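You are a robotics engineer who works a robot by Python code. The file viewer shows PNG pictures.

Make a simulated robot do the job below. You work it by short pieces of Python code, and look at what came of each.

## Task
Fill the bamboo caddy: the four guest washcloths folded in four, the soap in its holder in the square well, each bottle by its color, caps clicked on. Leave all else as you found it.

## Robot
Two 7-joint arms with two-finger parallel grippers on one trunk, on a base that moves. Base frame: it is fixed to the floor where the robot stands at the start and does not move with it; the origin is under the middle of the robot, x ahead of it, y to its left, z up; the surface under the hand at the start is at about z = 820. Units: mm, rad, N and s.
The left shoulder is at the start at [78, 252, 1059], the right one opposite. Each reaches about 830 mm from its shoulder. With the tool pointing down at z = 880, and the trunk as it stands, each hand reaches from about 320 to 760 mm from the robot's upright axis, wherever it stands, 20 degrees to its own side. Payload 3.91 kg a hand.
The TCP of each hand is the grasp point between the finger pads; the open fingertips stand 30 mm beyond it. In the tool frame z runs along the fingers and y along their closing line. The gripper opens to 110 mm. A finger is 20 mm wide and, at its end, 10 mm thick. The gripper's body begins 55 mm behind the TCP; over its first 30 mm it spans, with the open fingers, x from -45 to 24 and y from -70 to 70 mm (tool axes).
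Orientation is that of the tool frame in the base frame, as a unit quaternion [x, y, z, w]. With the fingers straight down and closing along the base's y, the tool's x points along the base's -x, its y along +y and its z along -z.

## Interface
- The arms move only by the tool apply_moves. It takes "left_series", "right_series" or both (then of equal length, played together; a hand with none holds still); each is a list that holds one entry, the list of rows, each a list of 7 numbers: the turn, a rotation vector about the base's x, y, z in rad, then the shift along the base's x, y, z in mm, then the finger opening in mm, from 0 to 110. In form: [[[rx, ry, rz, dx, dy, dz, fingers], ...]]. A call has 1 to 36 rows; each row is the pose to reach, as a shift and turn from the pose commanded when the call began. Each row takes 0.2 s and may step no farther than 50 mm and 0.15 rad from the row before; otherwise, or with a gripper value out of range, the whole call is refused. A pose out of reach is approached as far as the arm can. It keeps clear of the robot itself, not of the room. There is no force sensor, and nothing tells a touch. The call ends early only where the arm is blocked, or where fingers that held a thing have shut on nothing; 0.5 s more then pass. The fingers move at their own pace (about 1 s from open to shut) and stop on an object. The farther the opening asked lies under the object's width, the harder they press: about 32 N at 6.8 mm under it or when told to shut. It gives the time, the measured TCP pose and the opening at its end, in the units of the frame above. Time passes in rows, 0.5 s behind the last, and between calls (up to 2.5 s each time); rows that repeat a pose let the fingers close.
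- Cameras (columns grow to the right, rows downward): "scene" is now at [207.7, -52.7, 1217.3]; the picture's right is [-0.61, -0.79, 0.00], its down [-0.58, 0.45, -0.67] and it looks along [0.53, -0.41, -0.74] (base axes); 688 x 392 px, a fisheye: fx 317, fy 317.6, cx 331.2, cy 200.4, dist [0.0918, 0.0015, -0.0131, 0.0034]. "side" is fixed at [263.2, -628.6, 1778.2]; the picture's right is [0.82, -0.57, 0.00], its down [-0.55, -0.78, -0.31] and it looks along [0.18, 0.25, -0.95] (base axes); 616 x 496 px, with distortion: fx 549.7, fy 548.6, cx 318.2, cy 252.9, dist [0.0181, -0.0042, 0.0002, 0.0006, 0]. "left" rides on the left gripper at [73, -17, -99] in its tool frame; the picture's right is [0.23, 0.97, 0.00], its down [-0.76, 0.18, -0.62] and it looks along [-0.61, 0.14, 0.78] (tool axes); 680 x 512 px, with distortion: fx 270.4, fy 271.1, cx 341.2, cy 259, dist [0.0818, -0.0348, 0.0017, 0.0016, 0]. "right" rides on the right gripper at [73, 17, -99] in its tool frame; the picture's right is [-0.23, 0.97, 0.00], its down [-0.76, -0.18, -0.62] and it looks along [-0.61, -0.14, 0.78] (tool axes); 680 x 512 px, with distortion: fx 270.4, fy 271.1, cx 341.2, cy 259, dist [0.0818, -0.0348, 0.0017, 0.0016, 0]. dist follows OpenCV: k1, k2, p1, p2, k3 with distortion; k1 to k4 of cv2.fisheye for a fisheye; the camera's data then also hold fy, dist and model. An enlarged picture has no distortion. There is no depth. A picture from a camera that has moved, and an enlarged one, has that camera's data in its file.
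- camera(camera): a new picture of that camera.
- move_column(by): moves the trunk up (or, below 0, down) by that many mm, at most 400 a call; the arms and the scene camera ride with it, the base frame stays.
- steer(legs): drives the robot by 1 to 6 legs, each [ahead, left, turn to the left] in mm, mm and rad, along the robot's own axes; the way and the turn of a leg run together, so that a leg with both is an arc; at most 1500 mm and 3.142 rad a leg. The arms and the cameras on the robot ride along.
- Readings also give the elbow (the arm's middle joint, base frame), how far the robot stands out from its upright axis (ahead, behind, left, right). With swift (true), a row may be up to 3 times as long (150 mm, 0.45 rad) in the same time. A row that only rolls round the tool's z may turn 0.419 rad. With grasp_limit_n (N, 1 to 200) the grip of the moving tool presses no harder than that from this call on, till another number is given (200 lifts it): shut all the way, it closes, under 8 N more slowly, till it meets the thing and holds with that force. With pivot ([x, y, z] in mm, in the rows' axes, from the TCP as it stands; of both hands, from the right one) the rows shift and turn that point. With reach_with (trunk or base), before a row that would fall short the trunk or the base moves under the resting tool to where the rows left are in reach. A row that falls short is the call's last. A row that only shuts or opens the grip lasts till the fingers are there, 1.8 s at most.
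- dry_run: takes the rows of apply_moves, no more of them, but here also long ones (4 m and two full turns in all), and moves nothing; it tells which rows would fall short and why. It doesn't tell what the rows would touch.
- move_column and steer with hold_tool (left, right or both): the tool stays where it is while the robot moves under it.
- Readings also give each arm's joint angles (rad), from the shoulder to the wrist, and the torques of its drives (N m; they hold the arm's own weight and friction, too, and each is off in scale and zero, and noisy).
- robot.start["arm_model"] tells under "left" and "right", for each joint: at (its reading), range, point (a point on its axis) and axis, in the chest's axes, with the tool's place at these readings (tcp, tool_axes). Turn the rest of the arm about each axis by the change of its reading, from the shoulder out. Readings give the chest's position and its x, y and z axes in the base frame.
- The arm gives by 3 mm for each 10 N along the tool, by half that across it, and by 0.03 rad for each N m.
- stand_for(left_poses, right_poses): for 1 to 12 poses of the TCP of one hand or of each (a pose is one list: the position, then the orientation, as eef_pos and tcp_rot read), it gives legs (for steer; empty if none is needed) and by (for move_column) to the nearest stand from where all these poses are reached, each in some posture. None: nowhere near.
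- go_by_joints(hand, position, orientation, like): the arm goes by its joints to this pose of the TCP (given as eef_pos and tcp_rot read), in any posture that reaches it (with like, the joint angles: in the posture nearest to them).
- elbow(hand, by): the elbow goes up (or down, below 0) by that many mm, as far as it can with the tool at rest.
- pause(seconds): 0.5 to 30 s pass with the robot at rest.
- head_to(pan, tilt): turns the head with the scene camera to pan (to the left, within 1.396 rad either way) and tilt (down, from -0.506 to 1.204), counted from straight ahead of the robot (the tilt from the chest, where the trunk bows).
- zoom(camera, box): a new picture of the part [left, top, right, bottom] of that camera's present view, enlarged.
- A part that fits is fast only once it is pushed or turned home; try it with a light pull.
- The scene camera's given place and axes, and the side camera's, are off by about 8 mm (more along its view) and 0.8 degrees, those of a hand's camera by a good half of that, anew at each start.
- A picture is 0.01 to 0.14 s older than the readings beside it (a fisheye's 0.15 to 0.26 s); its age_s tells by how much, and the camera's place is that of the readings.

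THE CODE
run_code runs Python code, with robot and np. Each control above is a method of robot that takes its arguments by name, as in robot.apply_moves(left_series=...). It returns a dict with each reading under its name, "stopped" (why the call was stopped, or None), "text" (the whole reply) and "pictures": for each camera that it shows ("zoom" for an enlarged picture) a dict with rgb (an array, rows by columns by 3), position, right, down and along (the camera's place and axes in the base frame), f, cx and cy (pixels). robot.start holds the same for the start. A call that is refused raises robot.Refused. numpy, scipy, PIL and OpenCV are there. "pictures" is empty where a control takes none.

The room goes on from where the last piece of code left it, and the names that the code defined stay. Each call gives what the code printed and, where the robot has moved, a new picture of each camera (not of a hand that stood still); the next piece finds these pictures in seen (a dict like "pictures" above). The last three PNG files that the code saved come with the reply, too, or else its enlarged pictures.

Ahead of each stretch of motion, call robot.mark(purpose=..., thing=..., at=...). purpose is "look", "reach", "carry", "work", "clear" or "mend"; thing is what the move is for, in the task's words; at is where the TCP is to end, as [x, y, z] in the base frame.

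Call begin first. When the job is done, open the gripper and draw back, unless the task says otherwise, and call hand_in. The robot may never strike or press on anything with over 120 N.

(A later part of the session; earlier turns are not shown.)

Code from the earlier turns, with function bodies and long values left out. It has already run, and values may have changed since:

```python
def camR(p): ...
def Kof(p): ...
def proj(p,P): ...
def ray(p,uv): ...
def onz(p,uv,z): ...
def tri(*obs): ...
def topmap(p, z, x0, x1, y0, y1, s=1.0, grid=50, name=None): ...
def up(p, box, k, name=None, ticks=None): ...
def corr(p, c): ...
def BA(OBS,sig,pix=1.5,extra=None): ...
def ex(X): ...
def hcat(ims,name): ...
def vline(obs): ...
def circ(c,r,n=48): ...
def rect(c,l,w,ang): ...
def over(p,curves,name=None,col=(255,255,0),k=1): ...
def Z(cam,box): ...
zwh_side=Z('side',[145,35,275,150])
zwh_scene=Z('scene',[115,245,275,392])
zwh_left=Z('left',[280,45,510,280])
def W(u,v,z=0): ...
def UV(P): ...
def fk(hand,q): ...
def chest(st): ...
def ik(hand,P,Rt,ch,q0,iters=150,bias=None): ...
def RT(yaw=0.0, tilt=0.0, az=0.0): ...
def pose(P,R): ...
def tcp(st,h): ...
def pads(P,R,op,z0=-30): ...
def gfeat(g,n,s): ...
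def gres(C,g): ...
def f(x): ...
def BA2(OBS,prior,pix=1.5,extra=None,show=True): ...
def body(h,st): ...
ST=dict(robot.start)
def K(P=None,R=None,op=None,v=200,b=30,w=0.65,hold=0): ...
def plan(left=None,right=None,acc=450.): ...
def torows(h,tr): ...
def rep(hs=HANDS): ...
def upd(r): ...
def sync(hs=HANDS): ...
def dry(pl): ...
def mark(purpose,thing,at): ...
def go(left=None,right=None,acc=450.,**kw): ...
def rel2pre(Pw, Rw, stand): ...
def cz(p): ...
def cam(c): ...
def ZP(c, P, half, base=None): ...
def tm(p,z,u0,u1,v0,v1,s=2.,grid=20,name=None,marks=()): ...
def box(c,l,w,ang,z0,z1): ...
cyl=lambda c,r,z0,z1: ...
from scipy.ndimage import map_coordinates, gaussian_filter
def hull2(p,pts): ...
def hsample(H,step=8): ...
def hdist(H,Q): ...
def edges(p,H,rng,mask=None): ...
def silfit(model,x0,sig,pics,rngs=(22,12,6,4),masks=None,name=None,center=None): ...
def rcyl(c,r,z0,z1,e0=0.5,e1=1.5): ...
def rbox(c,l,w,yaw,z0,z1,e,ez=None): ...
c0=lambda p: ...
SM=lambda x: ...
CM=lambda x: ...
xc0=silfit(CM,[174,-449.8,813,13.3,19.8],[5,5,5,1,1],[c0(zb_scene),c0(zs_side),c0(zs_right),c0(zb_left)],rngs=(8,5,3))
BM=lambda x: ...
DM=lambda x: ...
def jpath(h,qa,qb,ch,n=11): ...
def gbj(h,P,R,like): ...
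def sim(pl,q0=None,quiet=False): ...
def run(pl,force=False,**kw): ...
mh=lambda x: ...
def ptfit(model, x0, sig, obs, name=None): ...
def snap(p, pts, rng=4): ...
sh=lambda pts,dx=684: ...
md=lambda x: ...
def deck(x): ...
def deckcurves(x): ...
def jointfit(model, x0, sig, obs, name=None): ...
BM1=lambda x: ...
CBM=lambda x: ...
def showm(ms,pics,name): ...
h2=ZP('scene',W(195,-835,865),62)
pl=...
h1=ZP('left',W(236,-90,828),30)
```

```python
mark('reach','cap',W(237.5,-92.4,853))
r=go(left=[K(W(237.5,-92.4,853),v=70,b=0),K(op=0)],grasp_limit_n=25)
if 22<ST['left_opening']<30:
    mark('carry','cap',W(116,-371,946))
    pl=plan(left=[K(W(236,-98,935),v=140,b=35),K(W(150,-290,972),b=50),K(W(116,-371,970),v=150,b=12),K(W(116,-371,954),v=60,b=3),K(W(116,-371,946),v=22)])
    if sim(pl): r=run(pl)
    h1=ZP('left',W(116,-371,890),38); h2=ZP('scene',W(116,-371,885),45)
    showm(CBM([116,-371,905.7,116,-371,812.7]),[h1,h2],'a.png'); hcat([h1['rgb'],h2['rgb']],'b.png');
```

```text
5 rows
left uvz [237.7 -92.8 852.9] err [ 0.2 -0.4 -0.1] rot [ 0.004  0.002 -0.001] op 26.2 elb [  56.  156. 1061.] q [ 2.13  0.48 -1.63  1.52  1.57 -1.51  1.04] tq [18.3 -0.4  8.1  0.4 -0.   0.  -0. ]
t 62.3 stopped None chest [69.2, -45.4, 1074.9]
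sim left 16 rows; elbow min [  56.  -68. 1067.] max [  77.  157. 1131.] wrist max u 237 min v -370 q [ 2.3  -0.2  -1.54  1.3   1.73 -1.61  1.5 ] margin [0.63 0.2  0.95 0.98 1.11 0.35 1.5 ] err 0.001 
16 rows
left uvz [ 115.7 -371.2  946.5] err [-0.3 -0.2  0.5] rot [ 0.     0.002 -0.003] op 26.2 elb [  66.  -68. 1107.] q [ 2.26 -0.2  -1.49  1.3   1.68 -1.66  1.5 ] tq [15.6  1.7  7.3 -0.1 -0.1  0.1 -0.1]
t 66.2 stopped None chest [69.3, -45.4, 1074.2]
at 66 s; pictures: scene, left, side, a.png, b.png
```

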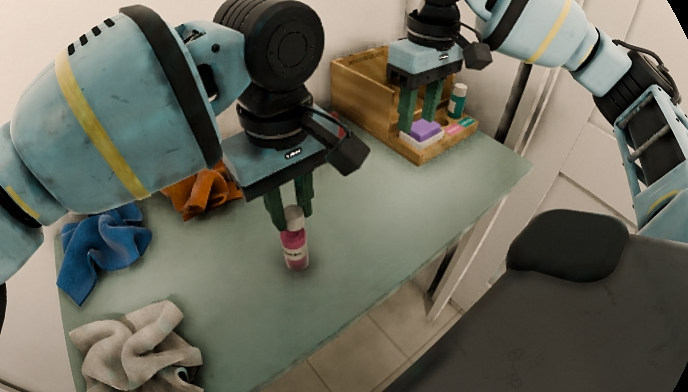

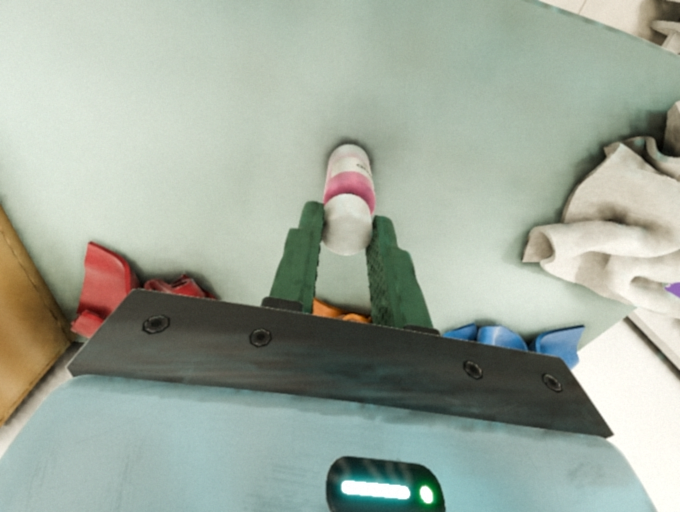

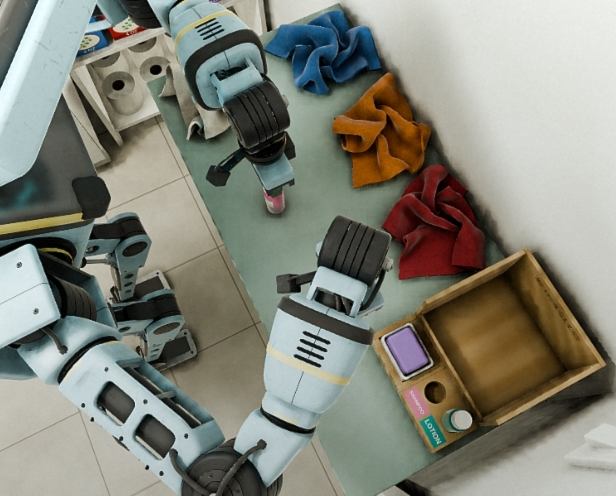

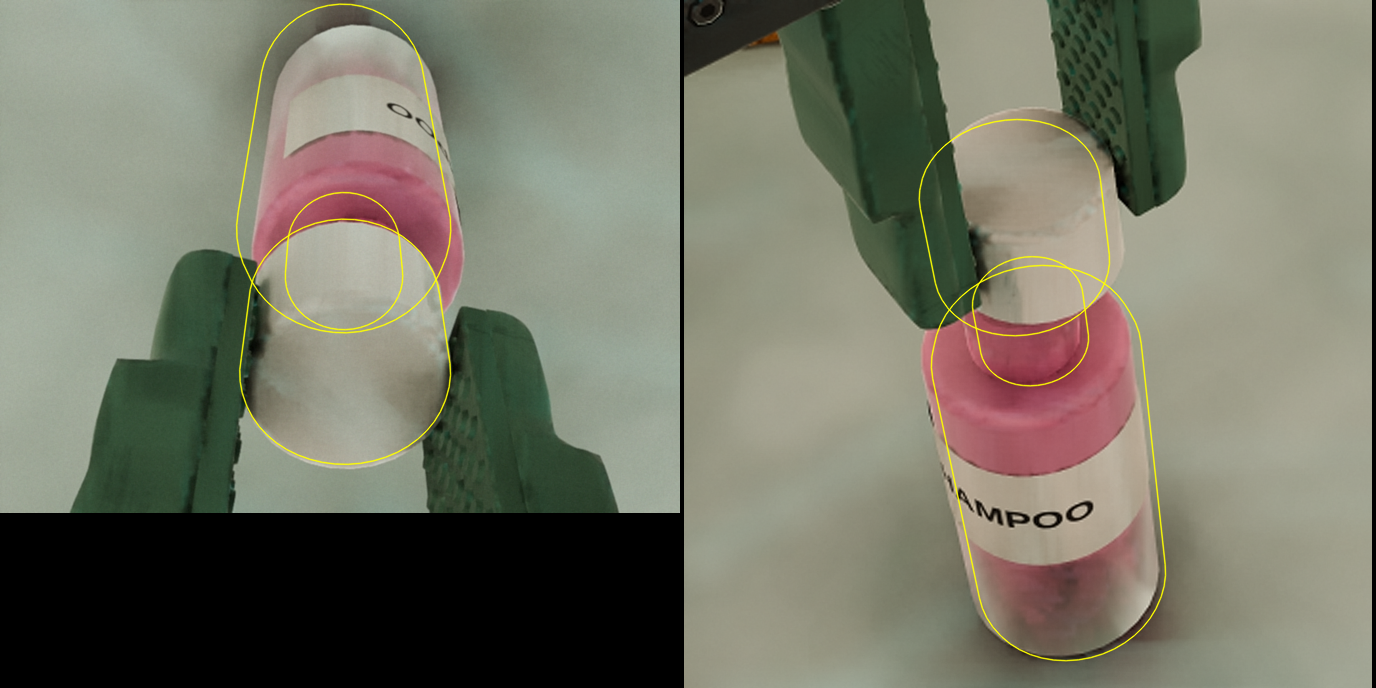

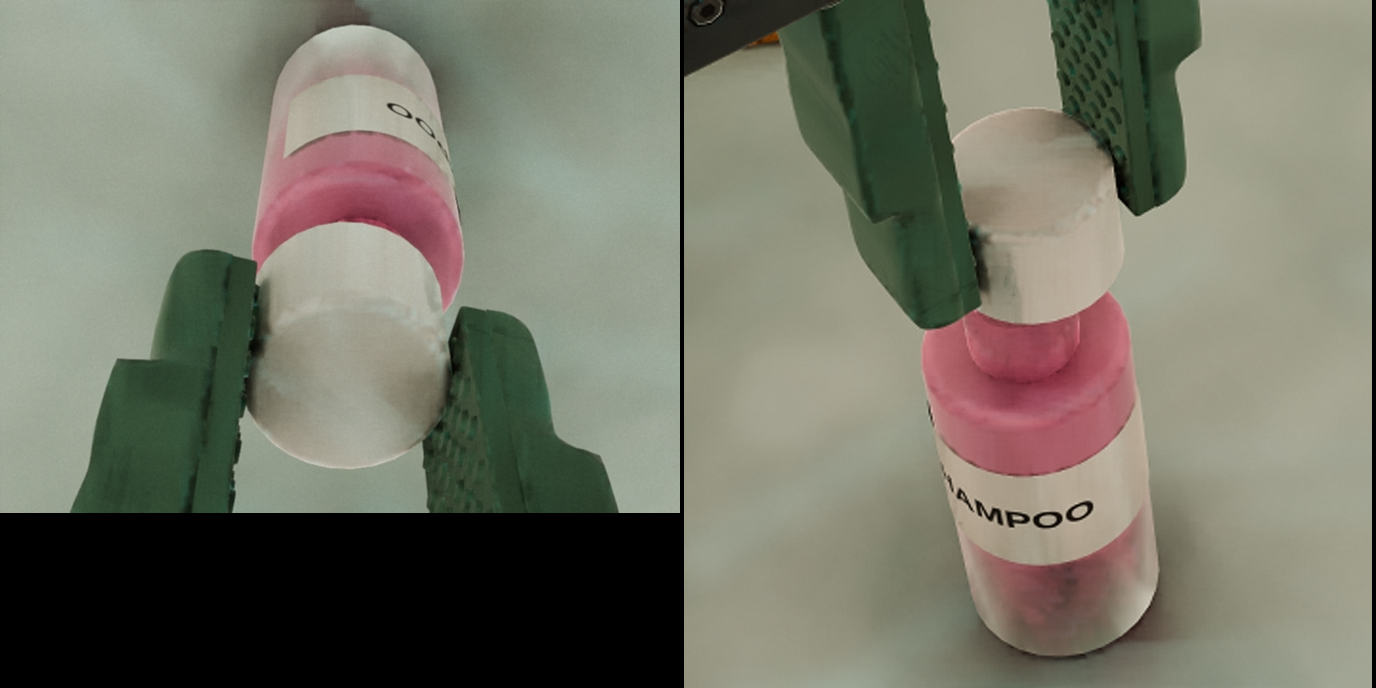

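```python
ob=[(h1,None,{0:snap(h1,[(345,222),(290,237),(400,237),(433,277),(262,270),(300,456),(350,468),(400,453),(262,425)],3),
              1:snap(h1,[(355,25),(305,44),(405,44),(277,82),(434,82),(266,150),(257,215),(253,245),(462,240),(459,288),(447,145)],3)}),
    (h2,0,{0:snap(h2,sh([(1121,225),(1123,250),(1119,200)]),3),
           1:snap(h2,sh([(922,360),(929,410),(950,510),(968,595),(1000,638),(1055,656),(1120,637),(1157,590),(1150,490),(1139,400),(1131,335)]),3),
           2:snap(h2,sh([(966,330),(969,350),(1079,335)]),3)})]
x=ptfit(CBM,[116,-371,905.7,120,-368,813],[3,3,2,8,8,4],ob,'a.png')
x=ptfit(CBM,[116,-371,905.7,120,-368,813],[3,3,2,8,8,4],ob[:1])
```

```text
fit [ 115.817 -370.711  906.746  118.624 -367.846  815.272   -2.762   -0.787] rms 1.14
fit [ 115.826 -370.707  906.73   118.605 -367.853  815.338] rms 0.99
at 66 s; pictures: a.png
```

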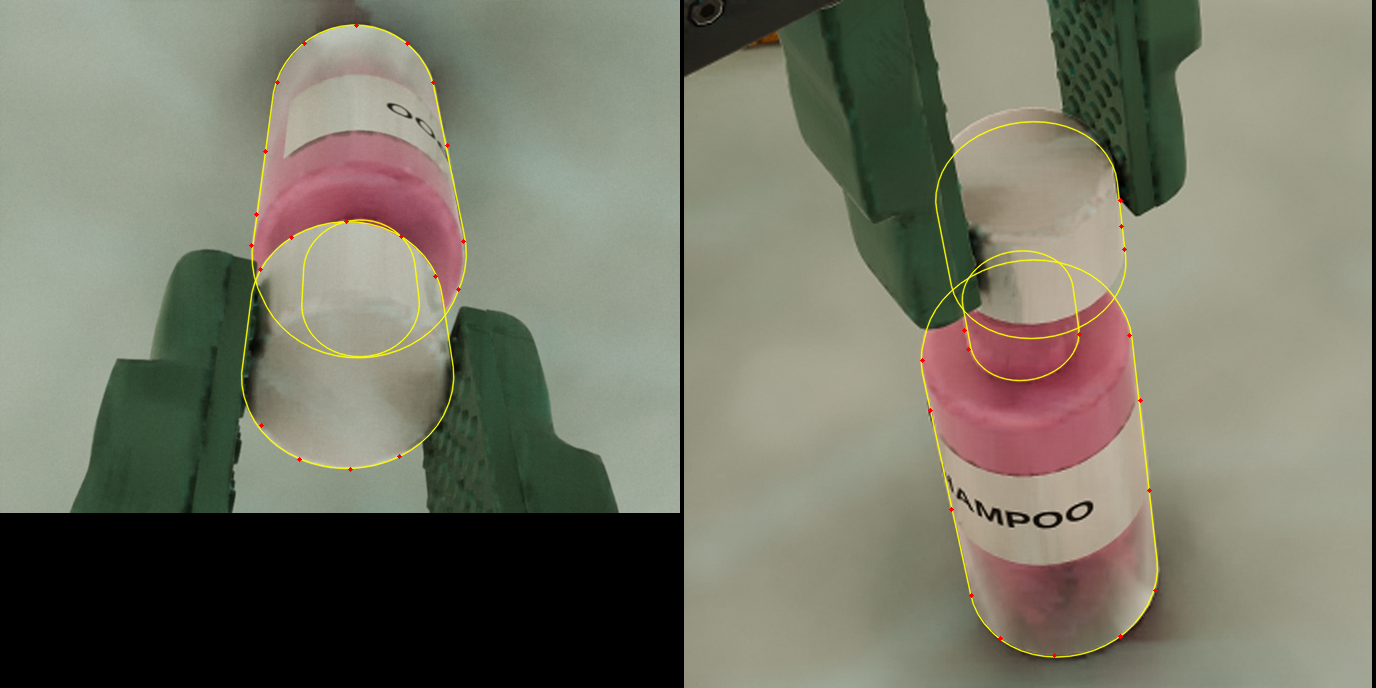

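```python
pc=(118.8,-368.1)
mark('carry','cap',W(*pc,927.5))
r=go(left=[K(W(*pc,944),v=25,b=1),K(W(*pc,927.5),v=25)])
e=UV(tcp(ST,'left')[0])[2]-927.5
h1=ZP('left',W(*pc,890),38); h2=ZP('scene',W(*pc,885),45)
if e<2.5:
    mark('work','cap',W(*pc,941))
    r=go(left=[K(op=38,b=0),K(W(*pc,948),v=70,b=0),K(op=0,b=0),K(W(*pc,924),v=25)],grasp_limit_n=200)
h3=ZP('scene',W(*pc,885),45); hcat([h1['rgb'],h2['rgb'],h3['rgb']],'b.png');
```

```text
5 rows
left uvz [ 119.1 -368.   927.5] err [0.3 0.1 0. ] rot [ 0.     0.002 -0.003] op 26.2 elb [  68.  -64. 1095.] q [ 2.22 -0.19 -1.51  1.31  1.65 -1.64  1.5 ] tq [15.6  1.1  7.4  0.2 -0.1  0.2  0. ]
t 67.6 stopped None chest [69.4, -45.4, 1074.3]
9 rows
left uvz [ 119.1 -368.   940.2] err [ 0.3  0.1 16.2] rot [-0.008 -0.001 -0.001] op 0.0 elb [  68.  -64. 1099.] q [ 2.24 -0.19 -1.48  1.3   1.65 -1.65  1.5 ] tq [ 3.6 -1.3 -2.1  1.1  0.2  0.4 -0. ]
t 70.7 stopped None chest [67.9, -44.5, 1074.6]
at 71 s; pictures: scene, left, side
```

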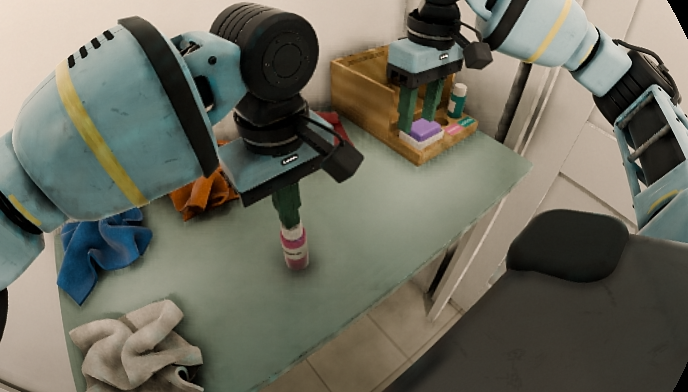

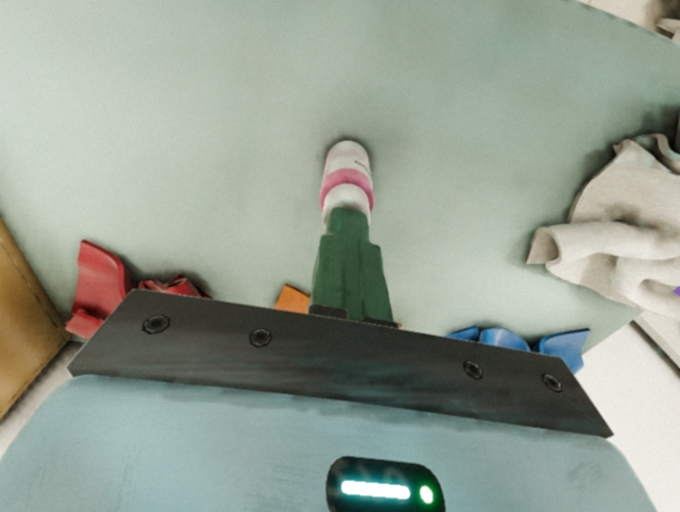

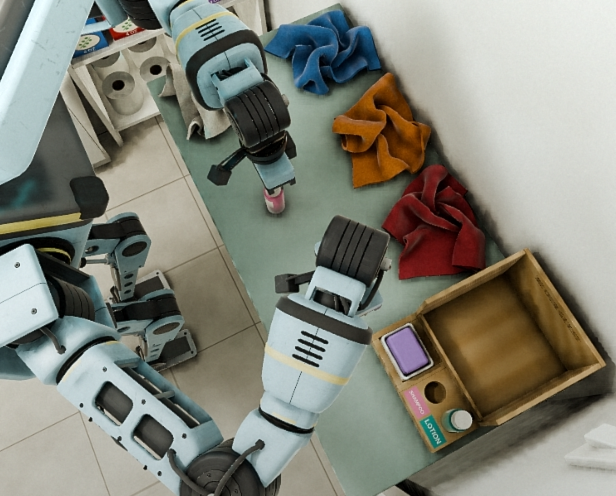

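View /workdir/runs/start0/b.png

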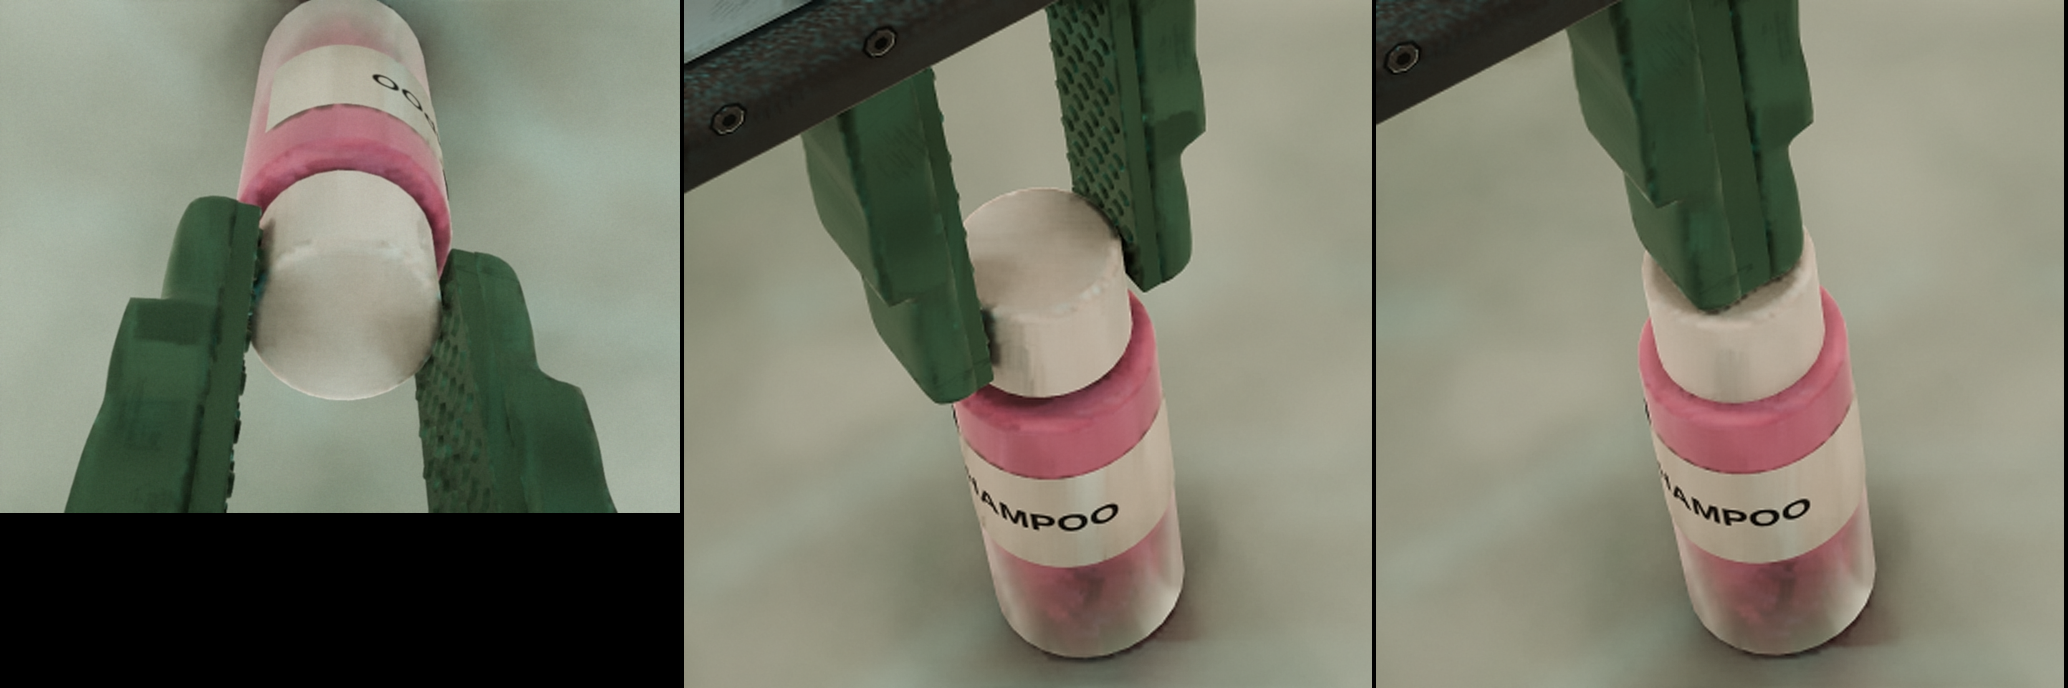

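```python
A,B,C=c0(zwh_side),c0(zwh_scene),c0(zwh_left)
def T3(*o):
    X,e=tri(*o); return UV(X).round(1),e
print('c1',T3((A,(83,264)),(B,(257,644)),(C,(528,112))))
print('c2',T3((A,(210,454)),(B,(623,369)),(C,(250,20))))
print('c3',T3((A,(518,340)),(C,(144,333))))
print('loop',T3((A,(125,127)),(B,(82,520)),(C,(550,256))))
def curve3(pa,ca,pb,cb,n=24):
    # match two traced outlines by their epipolar planes (monotone), return 3D points
    def rs(c,n):
        c=np.array(c,float); s=np.r_[0,np.cumsum(np.linalg.norm(np.diff(c,axis=0),axis=1))]; t=np.linspace(0,s[-1],n); return np.c_[np.interp(t,s,c[:,0]),np.interp(t,s,c[:,1])]
    a=rs(ca,60); b=rs(cb,60); ra=np.array([ray(pa,q) for q in a]); rb=np.array([ray(pb,q) for q in b]); d=pb['position']-pa['position']
    N=np.cross(ra[:,None],rb[None]); cost=np.abs(N@d)/np.linalg.norm(N,axis=2); D=np.full((61,61),1e9); D[0,0]=0
    for i in range(60):
        for j in range(60): D[i+1,j+1]=cost[i,j]+min(D[i,j],D[i,j+1]+.7,D[i+1,j]+.7)
    i=j=60; path=[]
    while i>0 and j>0:
        path.append((i-1,j-1)); k=np.argmin([D[i-1,j-1],D[i-1,j]+.7,D[i,j-1]+.7]); i-=k!=2; j-=k!=1
    X=np.array([UV(tri((pa,a[i]),(pb,b[j]))[0]) for i,j in path[::-1]]); X=np.vstack([X[:1],gaussian_filter(X,(1.5,0),mode='nearest')[2:-2:3],X[-1:]])
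    return X,np.linalg.norm(np.diff(X,axis=0),axis=1).sum()
X,Ln=curve3(A,[(83,264),(100,252),(114,215),(117,160),(121,133),(130,127),(139,145),(146,200),(160,260),(185,345),(205,400),(214,425),(210,454)],
            B,[(257,644),(252,610),(248,570),(225,548),(185,535),(120,538),(90,527),(86,510),(105,487),(170,482),(260,490),(330,487),(400,466),(480,436),(560,400),(623,372)])
print(X.round(),Ln)
print('c2 other edge',T3((A,(224,392)),(B,(560,333)),(C,(268,85))),T3((A,(252,383)),(B,(555,290)),(C,(240,118))))
print('c1 other edge',T3((A,(158,260)),(B,(288,500)),(C,(460,178))))
```

```text
c1 (array([  7.7, -44.6, 819.5]), [0.3, 1.0, 1.3])
c2 (array([  21.8, -174.6,  835.9]), [0.4, 0.3, 0.1])
c3 (array([ 172.3, -174.3,  819.2]), [0.4, 0.4])
loop (array([ 51.3, -19.8, 864.1]), [0.8, 1.1, 1.8])
[[   8.  -43.  818.]
 [  15.  -45.  824.]
 [  22.  -50.  837.]
 [  29.  -48.  848.]
 [  35.  -42.  854.]
 [  40.  -32.  857.]
 [  47.  -23.  860.]
 [  52.  -24.  867.]
 [  53.  -32.  869.]
 [  51.  -41.  863.]
 [  48.  -48.  856.]
 [  45.  -54.  848.]
 [  42.  -62.  840.]
 [  40.  -69.  832.]
 [  38.  -79.  827.]
 [  36.  -92.  825.]
 [  34. -104.  824.]
 [  33. -115.  821.]
 [  32. -126.  819.]
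 [  30. -140.  819.]
 [  28. -154.  823.]
 [  21. -174.  835.]] 254.8762193556682
c2 other edge (array([  38. , -160.5,  853.4]), [0.8, 0.4, 0.4]) (array([  51.1, -165.4,  858.5]), [0.5, 1.4, 1.6])
c1 other edge (array([ 40.9, -61.6, 826.3]), [1.9, 1.5, 0.5])
at 71 s; pictures: none, as the robot has not moved
```

```python
for name,ks in (('L',dict(left=[K(W(*pc,960),v=100),K(W(70,-200,975),b=60),K(W(22,-50,930),RT(-0.35),op=32),K(W(22,-50,852))])),
                ('R',dict(right=[K(W(116,-370,960),b=60),K(W(30,-168,930),RT(1.13),op=32),K(W(30,-168,860))]))):
    pl=plan(**ks); sim(pl)
pl=plan(left=[K(W(*pc,960),v=100),K(W(70,-200,975),b=60),K(W(22,-50,930),RT(-0.35),op=32),K(W(22,-50,852)),K(W(60,-150,1120),RT(-1.57,0.4,-1.57)),K(W(230,-200,950)),K(W(90,-200,860),RT(-1.57,0.6,-0.6))]); sim(pl)
```

```text
sim left 14 rows; elbow min [ -12.  -65. 1029.] max [  77.  257. 1111.] wrist max u 118 min v -368 q [ 1.98  0.84 -1.49  2.41  1.48 -1.62  1.21] margin [0.7  0.21 1.07 0.1  1.1  0.28 1.36] err 0.001 
sim right 18 rows; elbow min [-108. -777. 1043.] max [  81. -471. 1092.] wrist max u 129 min v -600 q [ 2.06  0.08 -1.56  1.91  1.51 -1.6   0.7 ] margin [0.74 0.48 1.01 0.47 1.12 0.15 1.7 ] err 0.001 
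sim left 33 rows; elbow min [-10. -65. 994.] max [  77.  256. 1124.] wrist max u 209 min v -368 q [ 1.89  0.51 -1.52  2.33  0.82 -1.45  0.24] margin [0.68 0.21 1.05 0.1  0.88 0.28 1.36] err 0.0
at 71 s; pictures: none, as the robot has not moved
```

```python
mark('reach','pink bottle',W(116,-370,962))
pl=plan(left=[K(W(*pc,948),v=70,b=4),K(W(118,-360,975),b=20),K(W(65,-190,975),op=20,b=60),K(W(24,-55,950),RT(-0.35),op=34,b=15),K(W(22,-50,935),v=40)],
        right=[K(),K(),K(W(124,-490,985),b=60),K(W(116,-372,978),RT(0),op=44,b=15),K(W(116,-370,962),v=40)])
if sim(pl): r=run(pl)
h1=ZP('right',W(116,-370,885),42)
CB2=lambda x:CM([x[0],x[1],x[2]+71.6,13.62,20.2])+BM1(x)[:1]
x=silfit(CB2,[116,-370,816.5],[5,5,3],[h1],rngs=(30,15,8,5),name='a.png')
```

```text
sim left 14 rows; elbow min [  -6.  -65. 1071.] max [  77.  253. 1117.] wrist max u 118 min v -368 q [ 2.13  0.83 -1.34  2.39  1.74 -1.73  1.22] margin [0.69 0.21 1.07 0.13 1.08 0.26 1.35] err 0.001 
sim right 14 rows; elbow min [-112. -779. 1084.] max [  25. -659. 1101.] wrist max u 130 min v -610 q [ 2.22  0.67 -1.4   2.01  1.73 -1.74  1.36] margin [0.72 1.07 1.17 0.49 1.09 0.15 1.64] err 0.001 
14 rows
left uvz [ 21.8 -49.6 935.2] err [-0.2  0.4  0.2] rot [-0.001 -0.004  0.002] op 32.1 elb [  -7.  254. 1075.] q [ 2.15  0.83 -1.35  2.4   1.74 -1.72  1.23] tq [12.7 -0.9  6.4 -0.8  0.   0.   0. ]
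right uvz [ 116.8 -369.7  961.8] err [ 0.8  0.3 -0.2] rot [0.004 0.004 0.007] op 44.8 elb [  27. -659. 1094.] q [ 2.22  0.67 -1.4   2.01  1.74 -1.74  1.36] tq [16.1  0.4  7.6 -0.8 -0.   0.1 -0. ]
t 74.1 stopped None chest [69.3, -45.3, 1075.4]
fit [ 116.467 -371.549  816.684] median px 0.52
at 74 s; pictures: scene, right, left, side, a.png
```

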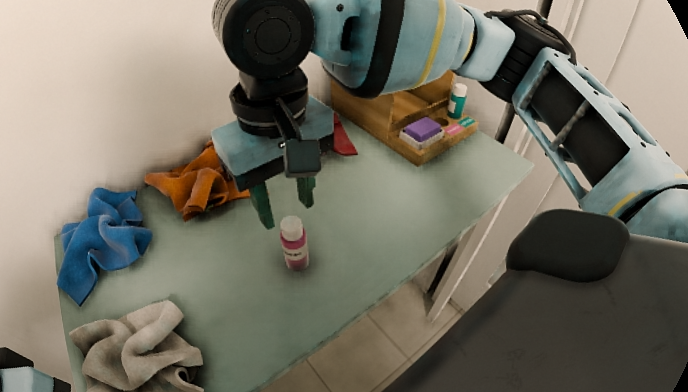

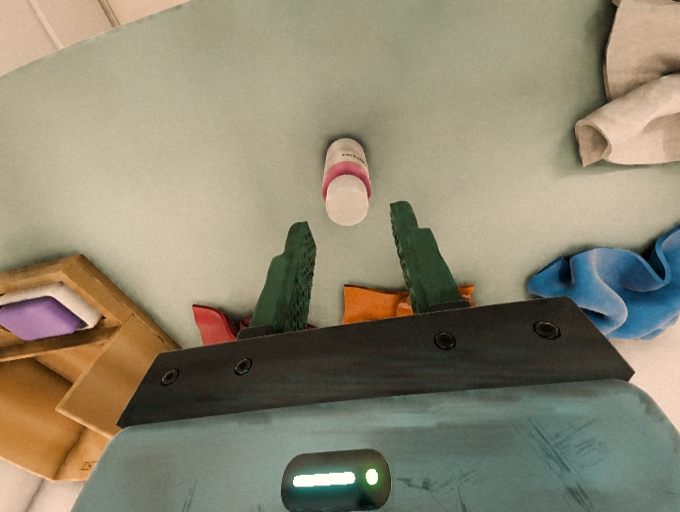

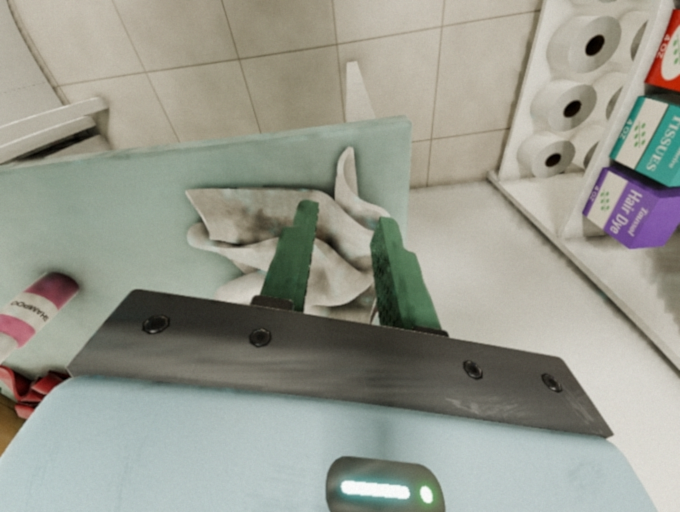

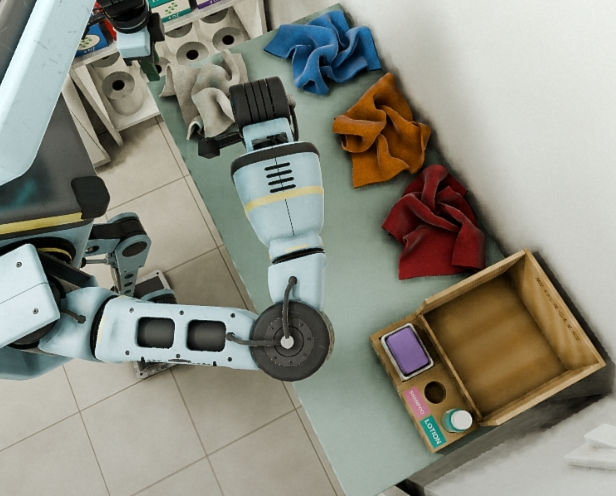

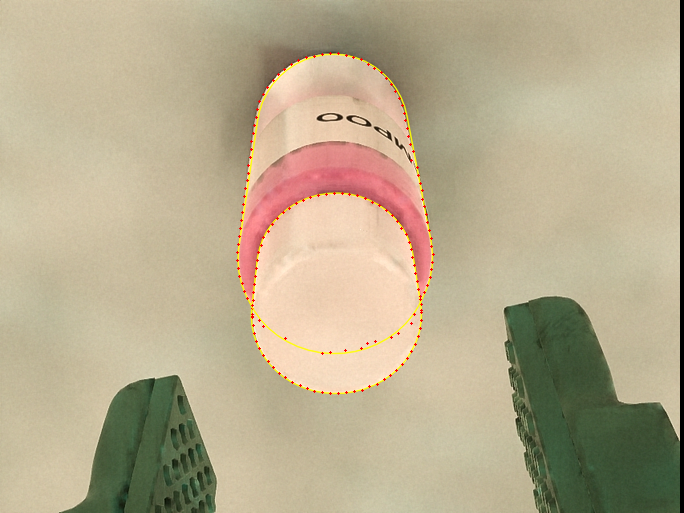

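```python
mark('reach','pink bottle',W(115.9,-371.7,926))
r=go(right=[K(W(115.9,-371.7,926),v=70,b=0),K(op=0)],grasp_limit_n=30)
mark('carry','pink bottle',W(117,-378,962))
r=go(right=[K(W(115.9,-371.9,942),v=55,b=4),K(W(117,-378,962),v=90)])
h2=ZP('scene',W(116,-375,895),60); hcat([h2['rgb']],'p1.png');
```

```text
4 rows
right uvz [ 116.3 -371.3  925.7] err [ 0.4  0.4 -0.3] rot [0.006 0.004 0.007] op 25.9 elb [  25. -664. 1074.] q [ 2.15  0.68 -1.43  2.04  1.66 -1.7   1.36] tq [16.7 -0.3  7.7 -0.4  0.   0.   0. ]
t 75.9 stopped None chest [69.4, -45.3, 1075.4]
4 rows
right uvz [ 117.4 -377.3  962.3] err [0.4 0.7 0.3] rot [0.004 0.004 0.007] op 25.9 elb [  23. -666. 1095.] q [ 2.23  0.69 -1.41  2.02  1.74 -1.74  1.34] tq [16.2  0.1  7.5 -0.4 -0.1  0.1 -0. ]
t 77.2 stopped None chest [69.5, -45.3, 1075.2]
at 77 s; pictures: scene, right, side, p1.png
```

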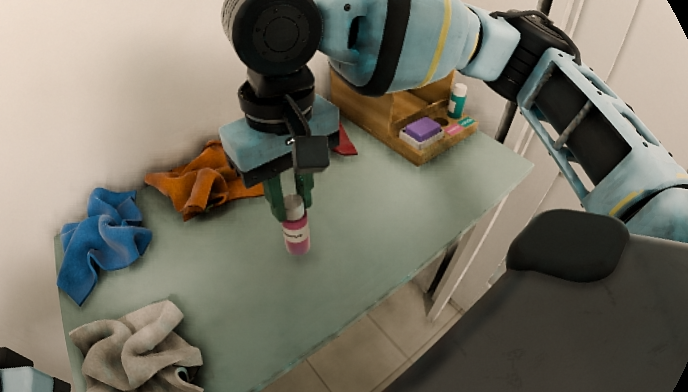

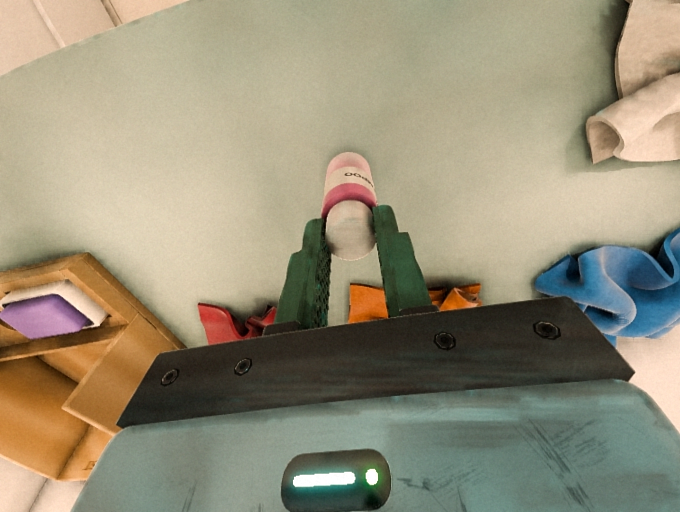

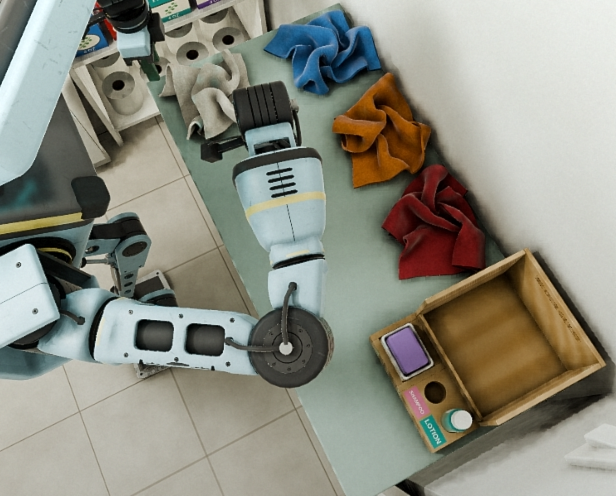

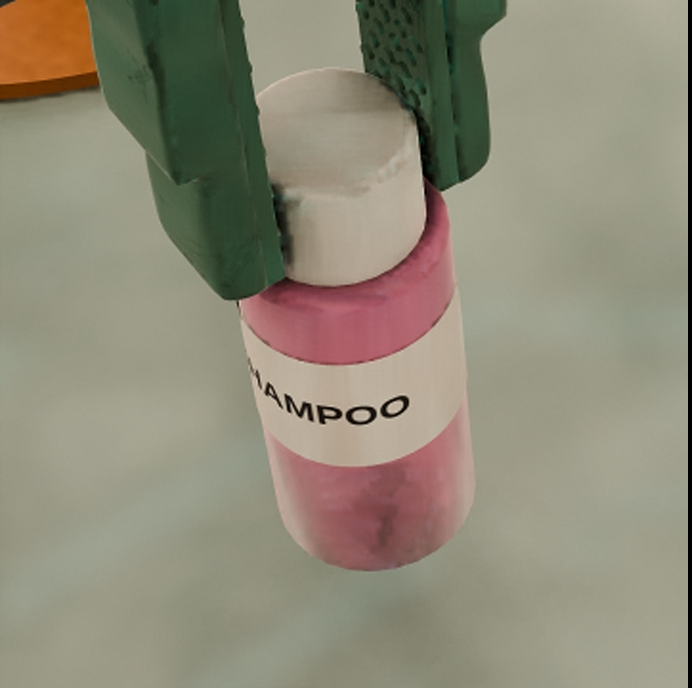

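```python
mark('carry','pink bottle',W(204.5,-800.8,965))
pl=plan(right=[K(W(120,-440,998),RT(-0.15),b=50),K(W(150,-745,1000),RT(-0.95),b=60),K(W(203,-799,992),RT(-1.1),v=140,b=15),K(W(204.5,-800.8,974),v=70,b=4),K(W(204.5,-800.8,965),v=25)])
if sim(pl): r=run(pl)
h1=ZP('right',W(190,-800,850),50); h2=ZP('scene',W(195,-810,865),62)
hcat([over(p,deckcurves([193.9,-721.2,846,0.005])+[circ(W(*UV(tcp(ST,'right')[0])[:2],855),17)],col=(0,255,255)) for p in (h1,h2)],'p2.png');
```

```text
sim right 17 rows; elbow min [-133. -789. 1086.] max [  17. -674. 1106.] wrist max u 204 min v -800 q [ 2.24  1.17 -1.43  1.17  1.52 -1.8   1.1 ] margin [0.68 1.12 1.13 0.49 1.06 0.11 1.64] err 0.001 
17 rows
right uvz [ 205.  -800.6  964.6] err [ 0.5  0.2 -0.4] rot [ 0.006 -0.002  0.007] op 25.9 elb [ -94. -771. 1082.] q [ 2.2   1.17 -1.38  1.17  1.5  -1.82  1.09] tq [15.  -0.3  7.   1.1  0.   0.   0. ]
t 81.0 stopped None chest [69.4, -45.4, 1075.7]
at 81 s; pictures: scene, right, side, p2.png
```

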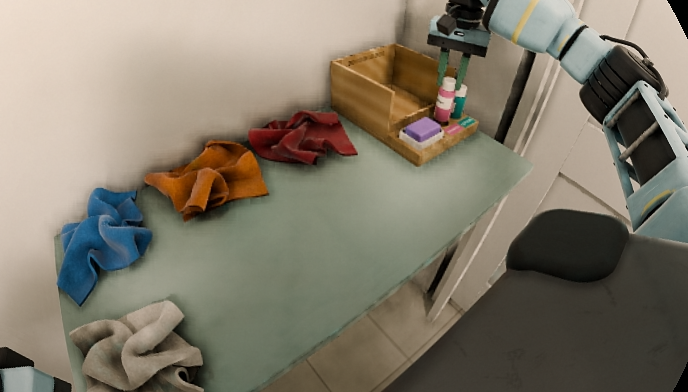

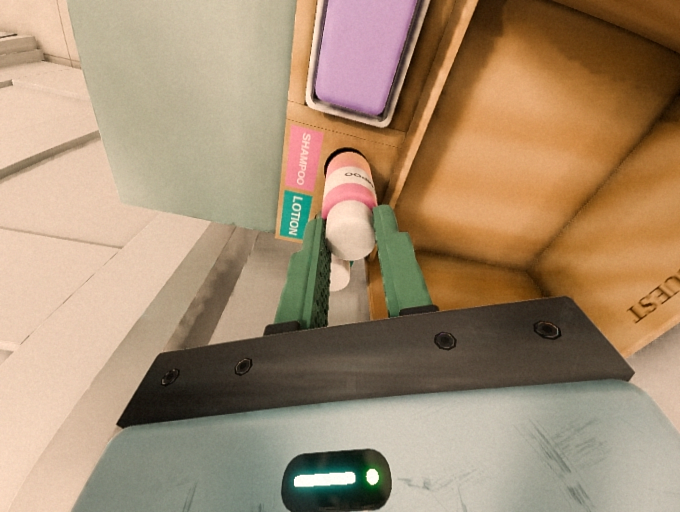

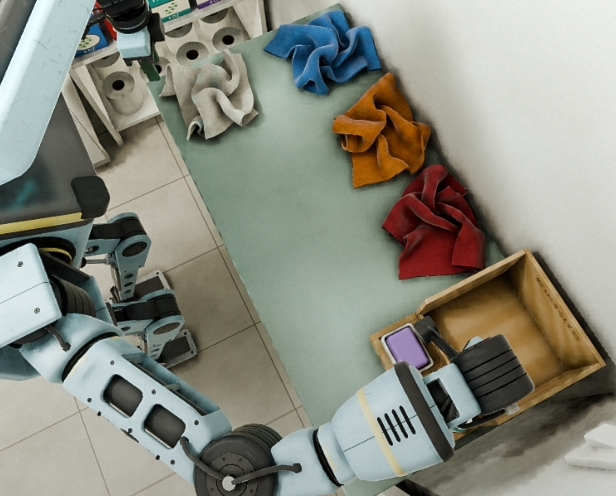

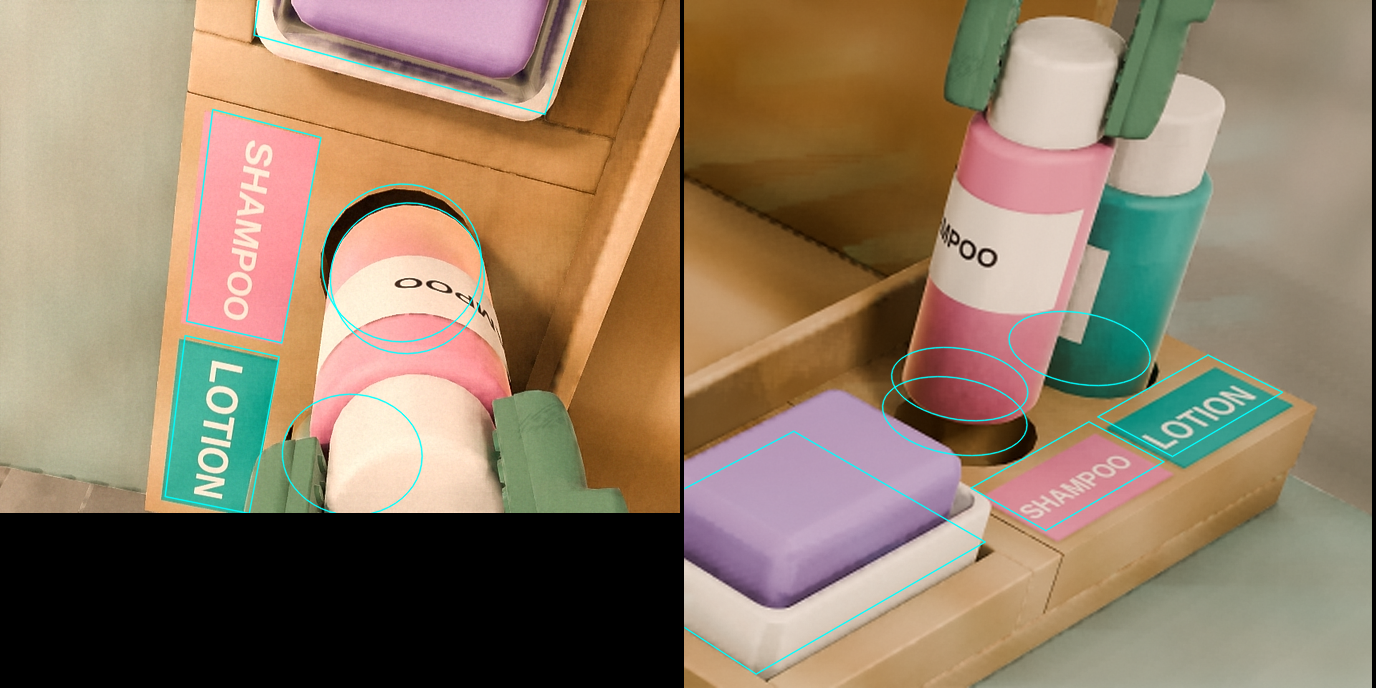

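```python
ph=(203.1,-802.0)
mark('carry','pink bottle',W(*ph,938.5))
r=go(right=[K(W(*ph,961),v=25,b=1),K(W(*ph,949),v=20,b=1),K(W(*ph,938),v=28)])
e=UV(tcp(ST,'right')[0])[2]-938
if e<2.5:
    mark('clear','pink bottle',W(200,-795,980))
    r=go(right=[K(W(*ph,938.7),op=42,v=30,b=0,hold=1),K(W(203,-800,980),v=100)])
h2=ZP('scene',W(195,-780,865),100); hcat([h2['rgb']],'p3.png');
```

```text
6 rows
right uvz [ 203.7 -801.9  938.1] err [0.6 0.1 0.1] rot [ 0.008 -0.003  0.007] op 25.9 elb [ -99. -775. 1073.] q [ 2.14  1.19 -1.38  1.2   1.51 -1.76  1.1 ] tq [13.8  0.5  6.9  0.8  0.   0.   0. ]
t 82.5 stopped None chest [69.3, -45.3, 1075.8]
5 rows
right uvz [ 203.2 -800.   980.3] err [0.2 0.  0.3] rot [ 0.005 -0.003  0.007] op 41.9 elb [ -93. -771. 1090.] q [ 2.26  1.16 -1.42  1.16  1.52 -1.84  1.09] tq [15.  -2.   6.9  0.9 -0.1 -0.1  0. ]
t 84.2 stopped None chest [69.4, -45.3, 1074.9]
at 84 s; pictures: scene, right, side, p3.png
```

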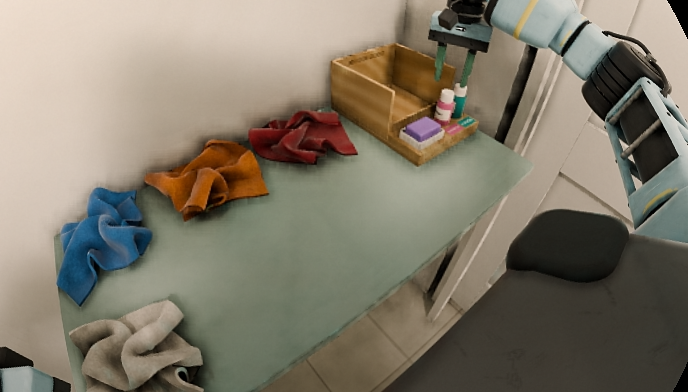

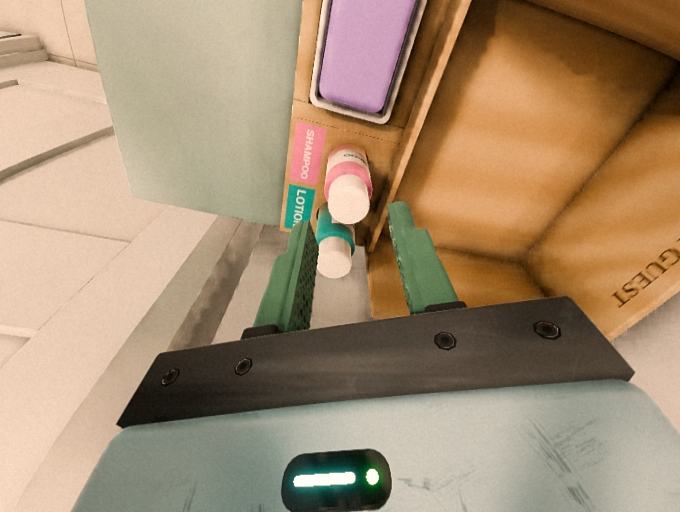

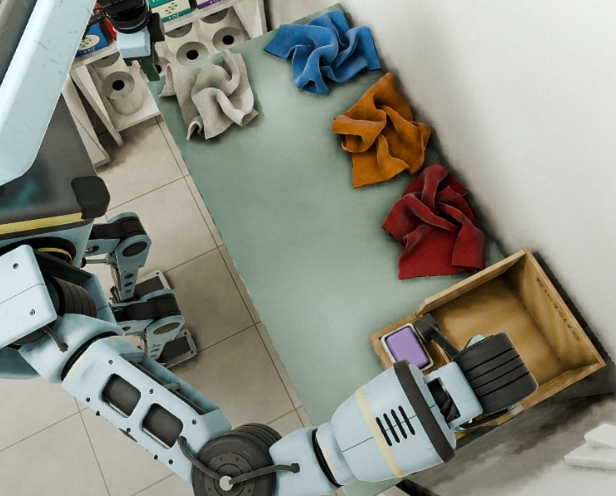

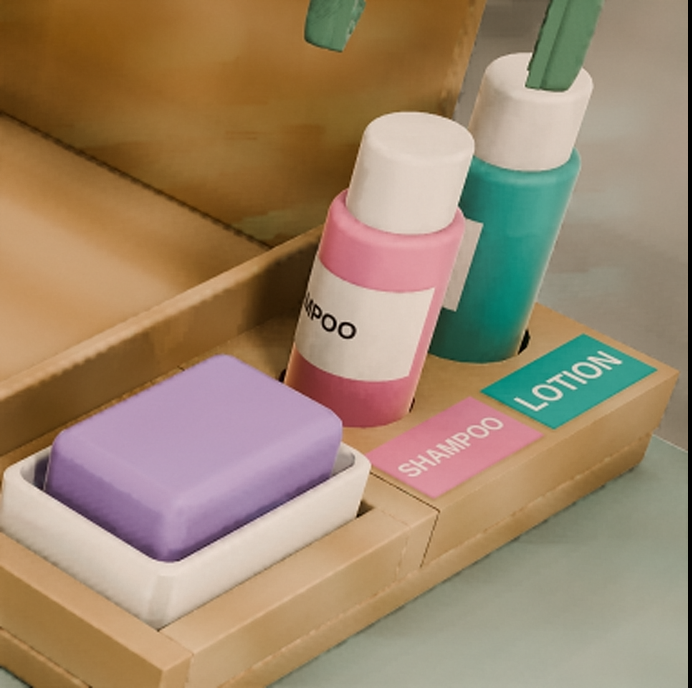

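```python
mark('look','white washcloth',W(22,-50,935))
r=robot.head_to(pan=-0.2,tilt=0.95); upd(r)
_n=[0]
def show(*ims):
    _n[0]+=1; hcat([i['rgb'] if isinstance(i,dict) else i for i in ims],'s%03d.png'%_n[0])
h1=ZP('left',W(35,-50,835),55); h2=ZP('scene',W(35,-50,835),60); h3=ZP('left',W(35,-160,835),55); h4=ZP('scene',W(35,-160,835),55)
m1=[W(7.7,-44.6,819.5)[None],W(41,-62,826)[None],W(35,-42,854)[None]]; m2=[W(21.8,-174.6,835.9)[None],W(38,-160.5,853.4)[None],W(30,-140,819)[None]]
show(over(h1,m1),over(h2,m1)); show(over(h3,m2),over(h4,m2))
```

```text
at 85 s; pictures: scene, side, s001.png, s002.png
```

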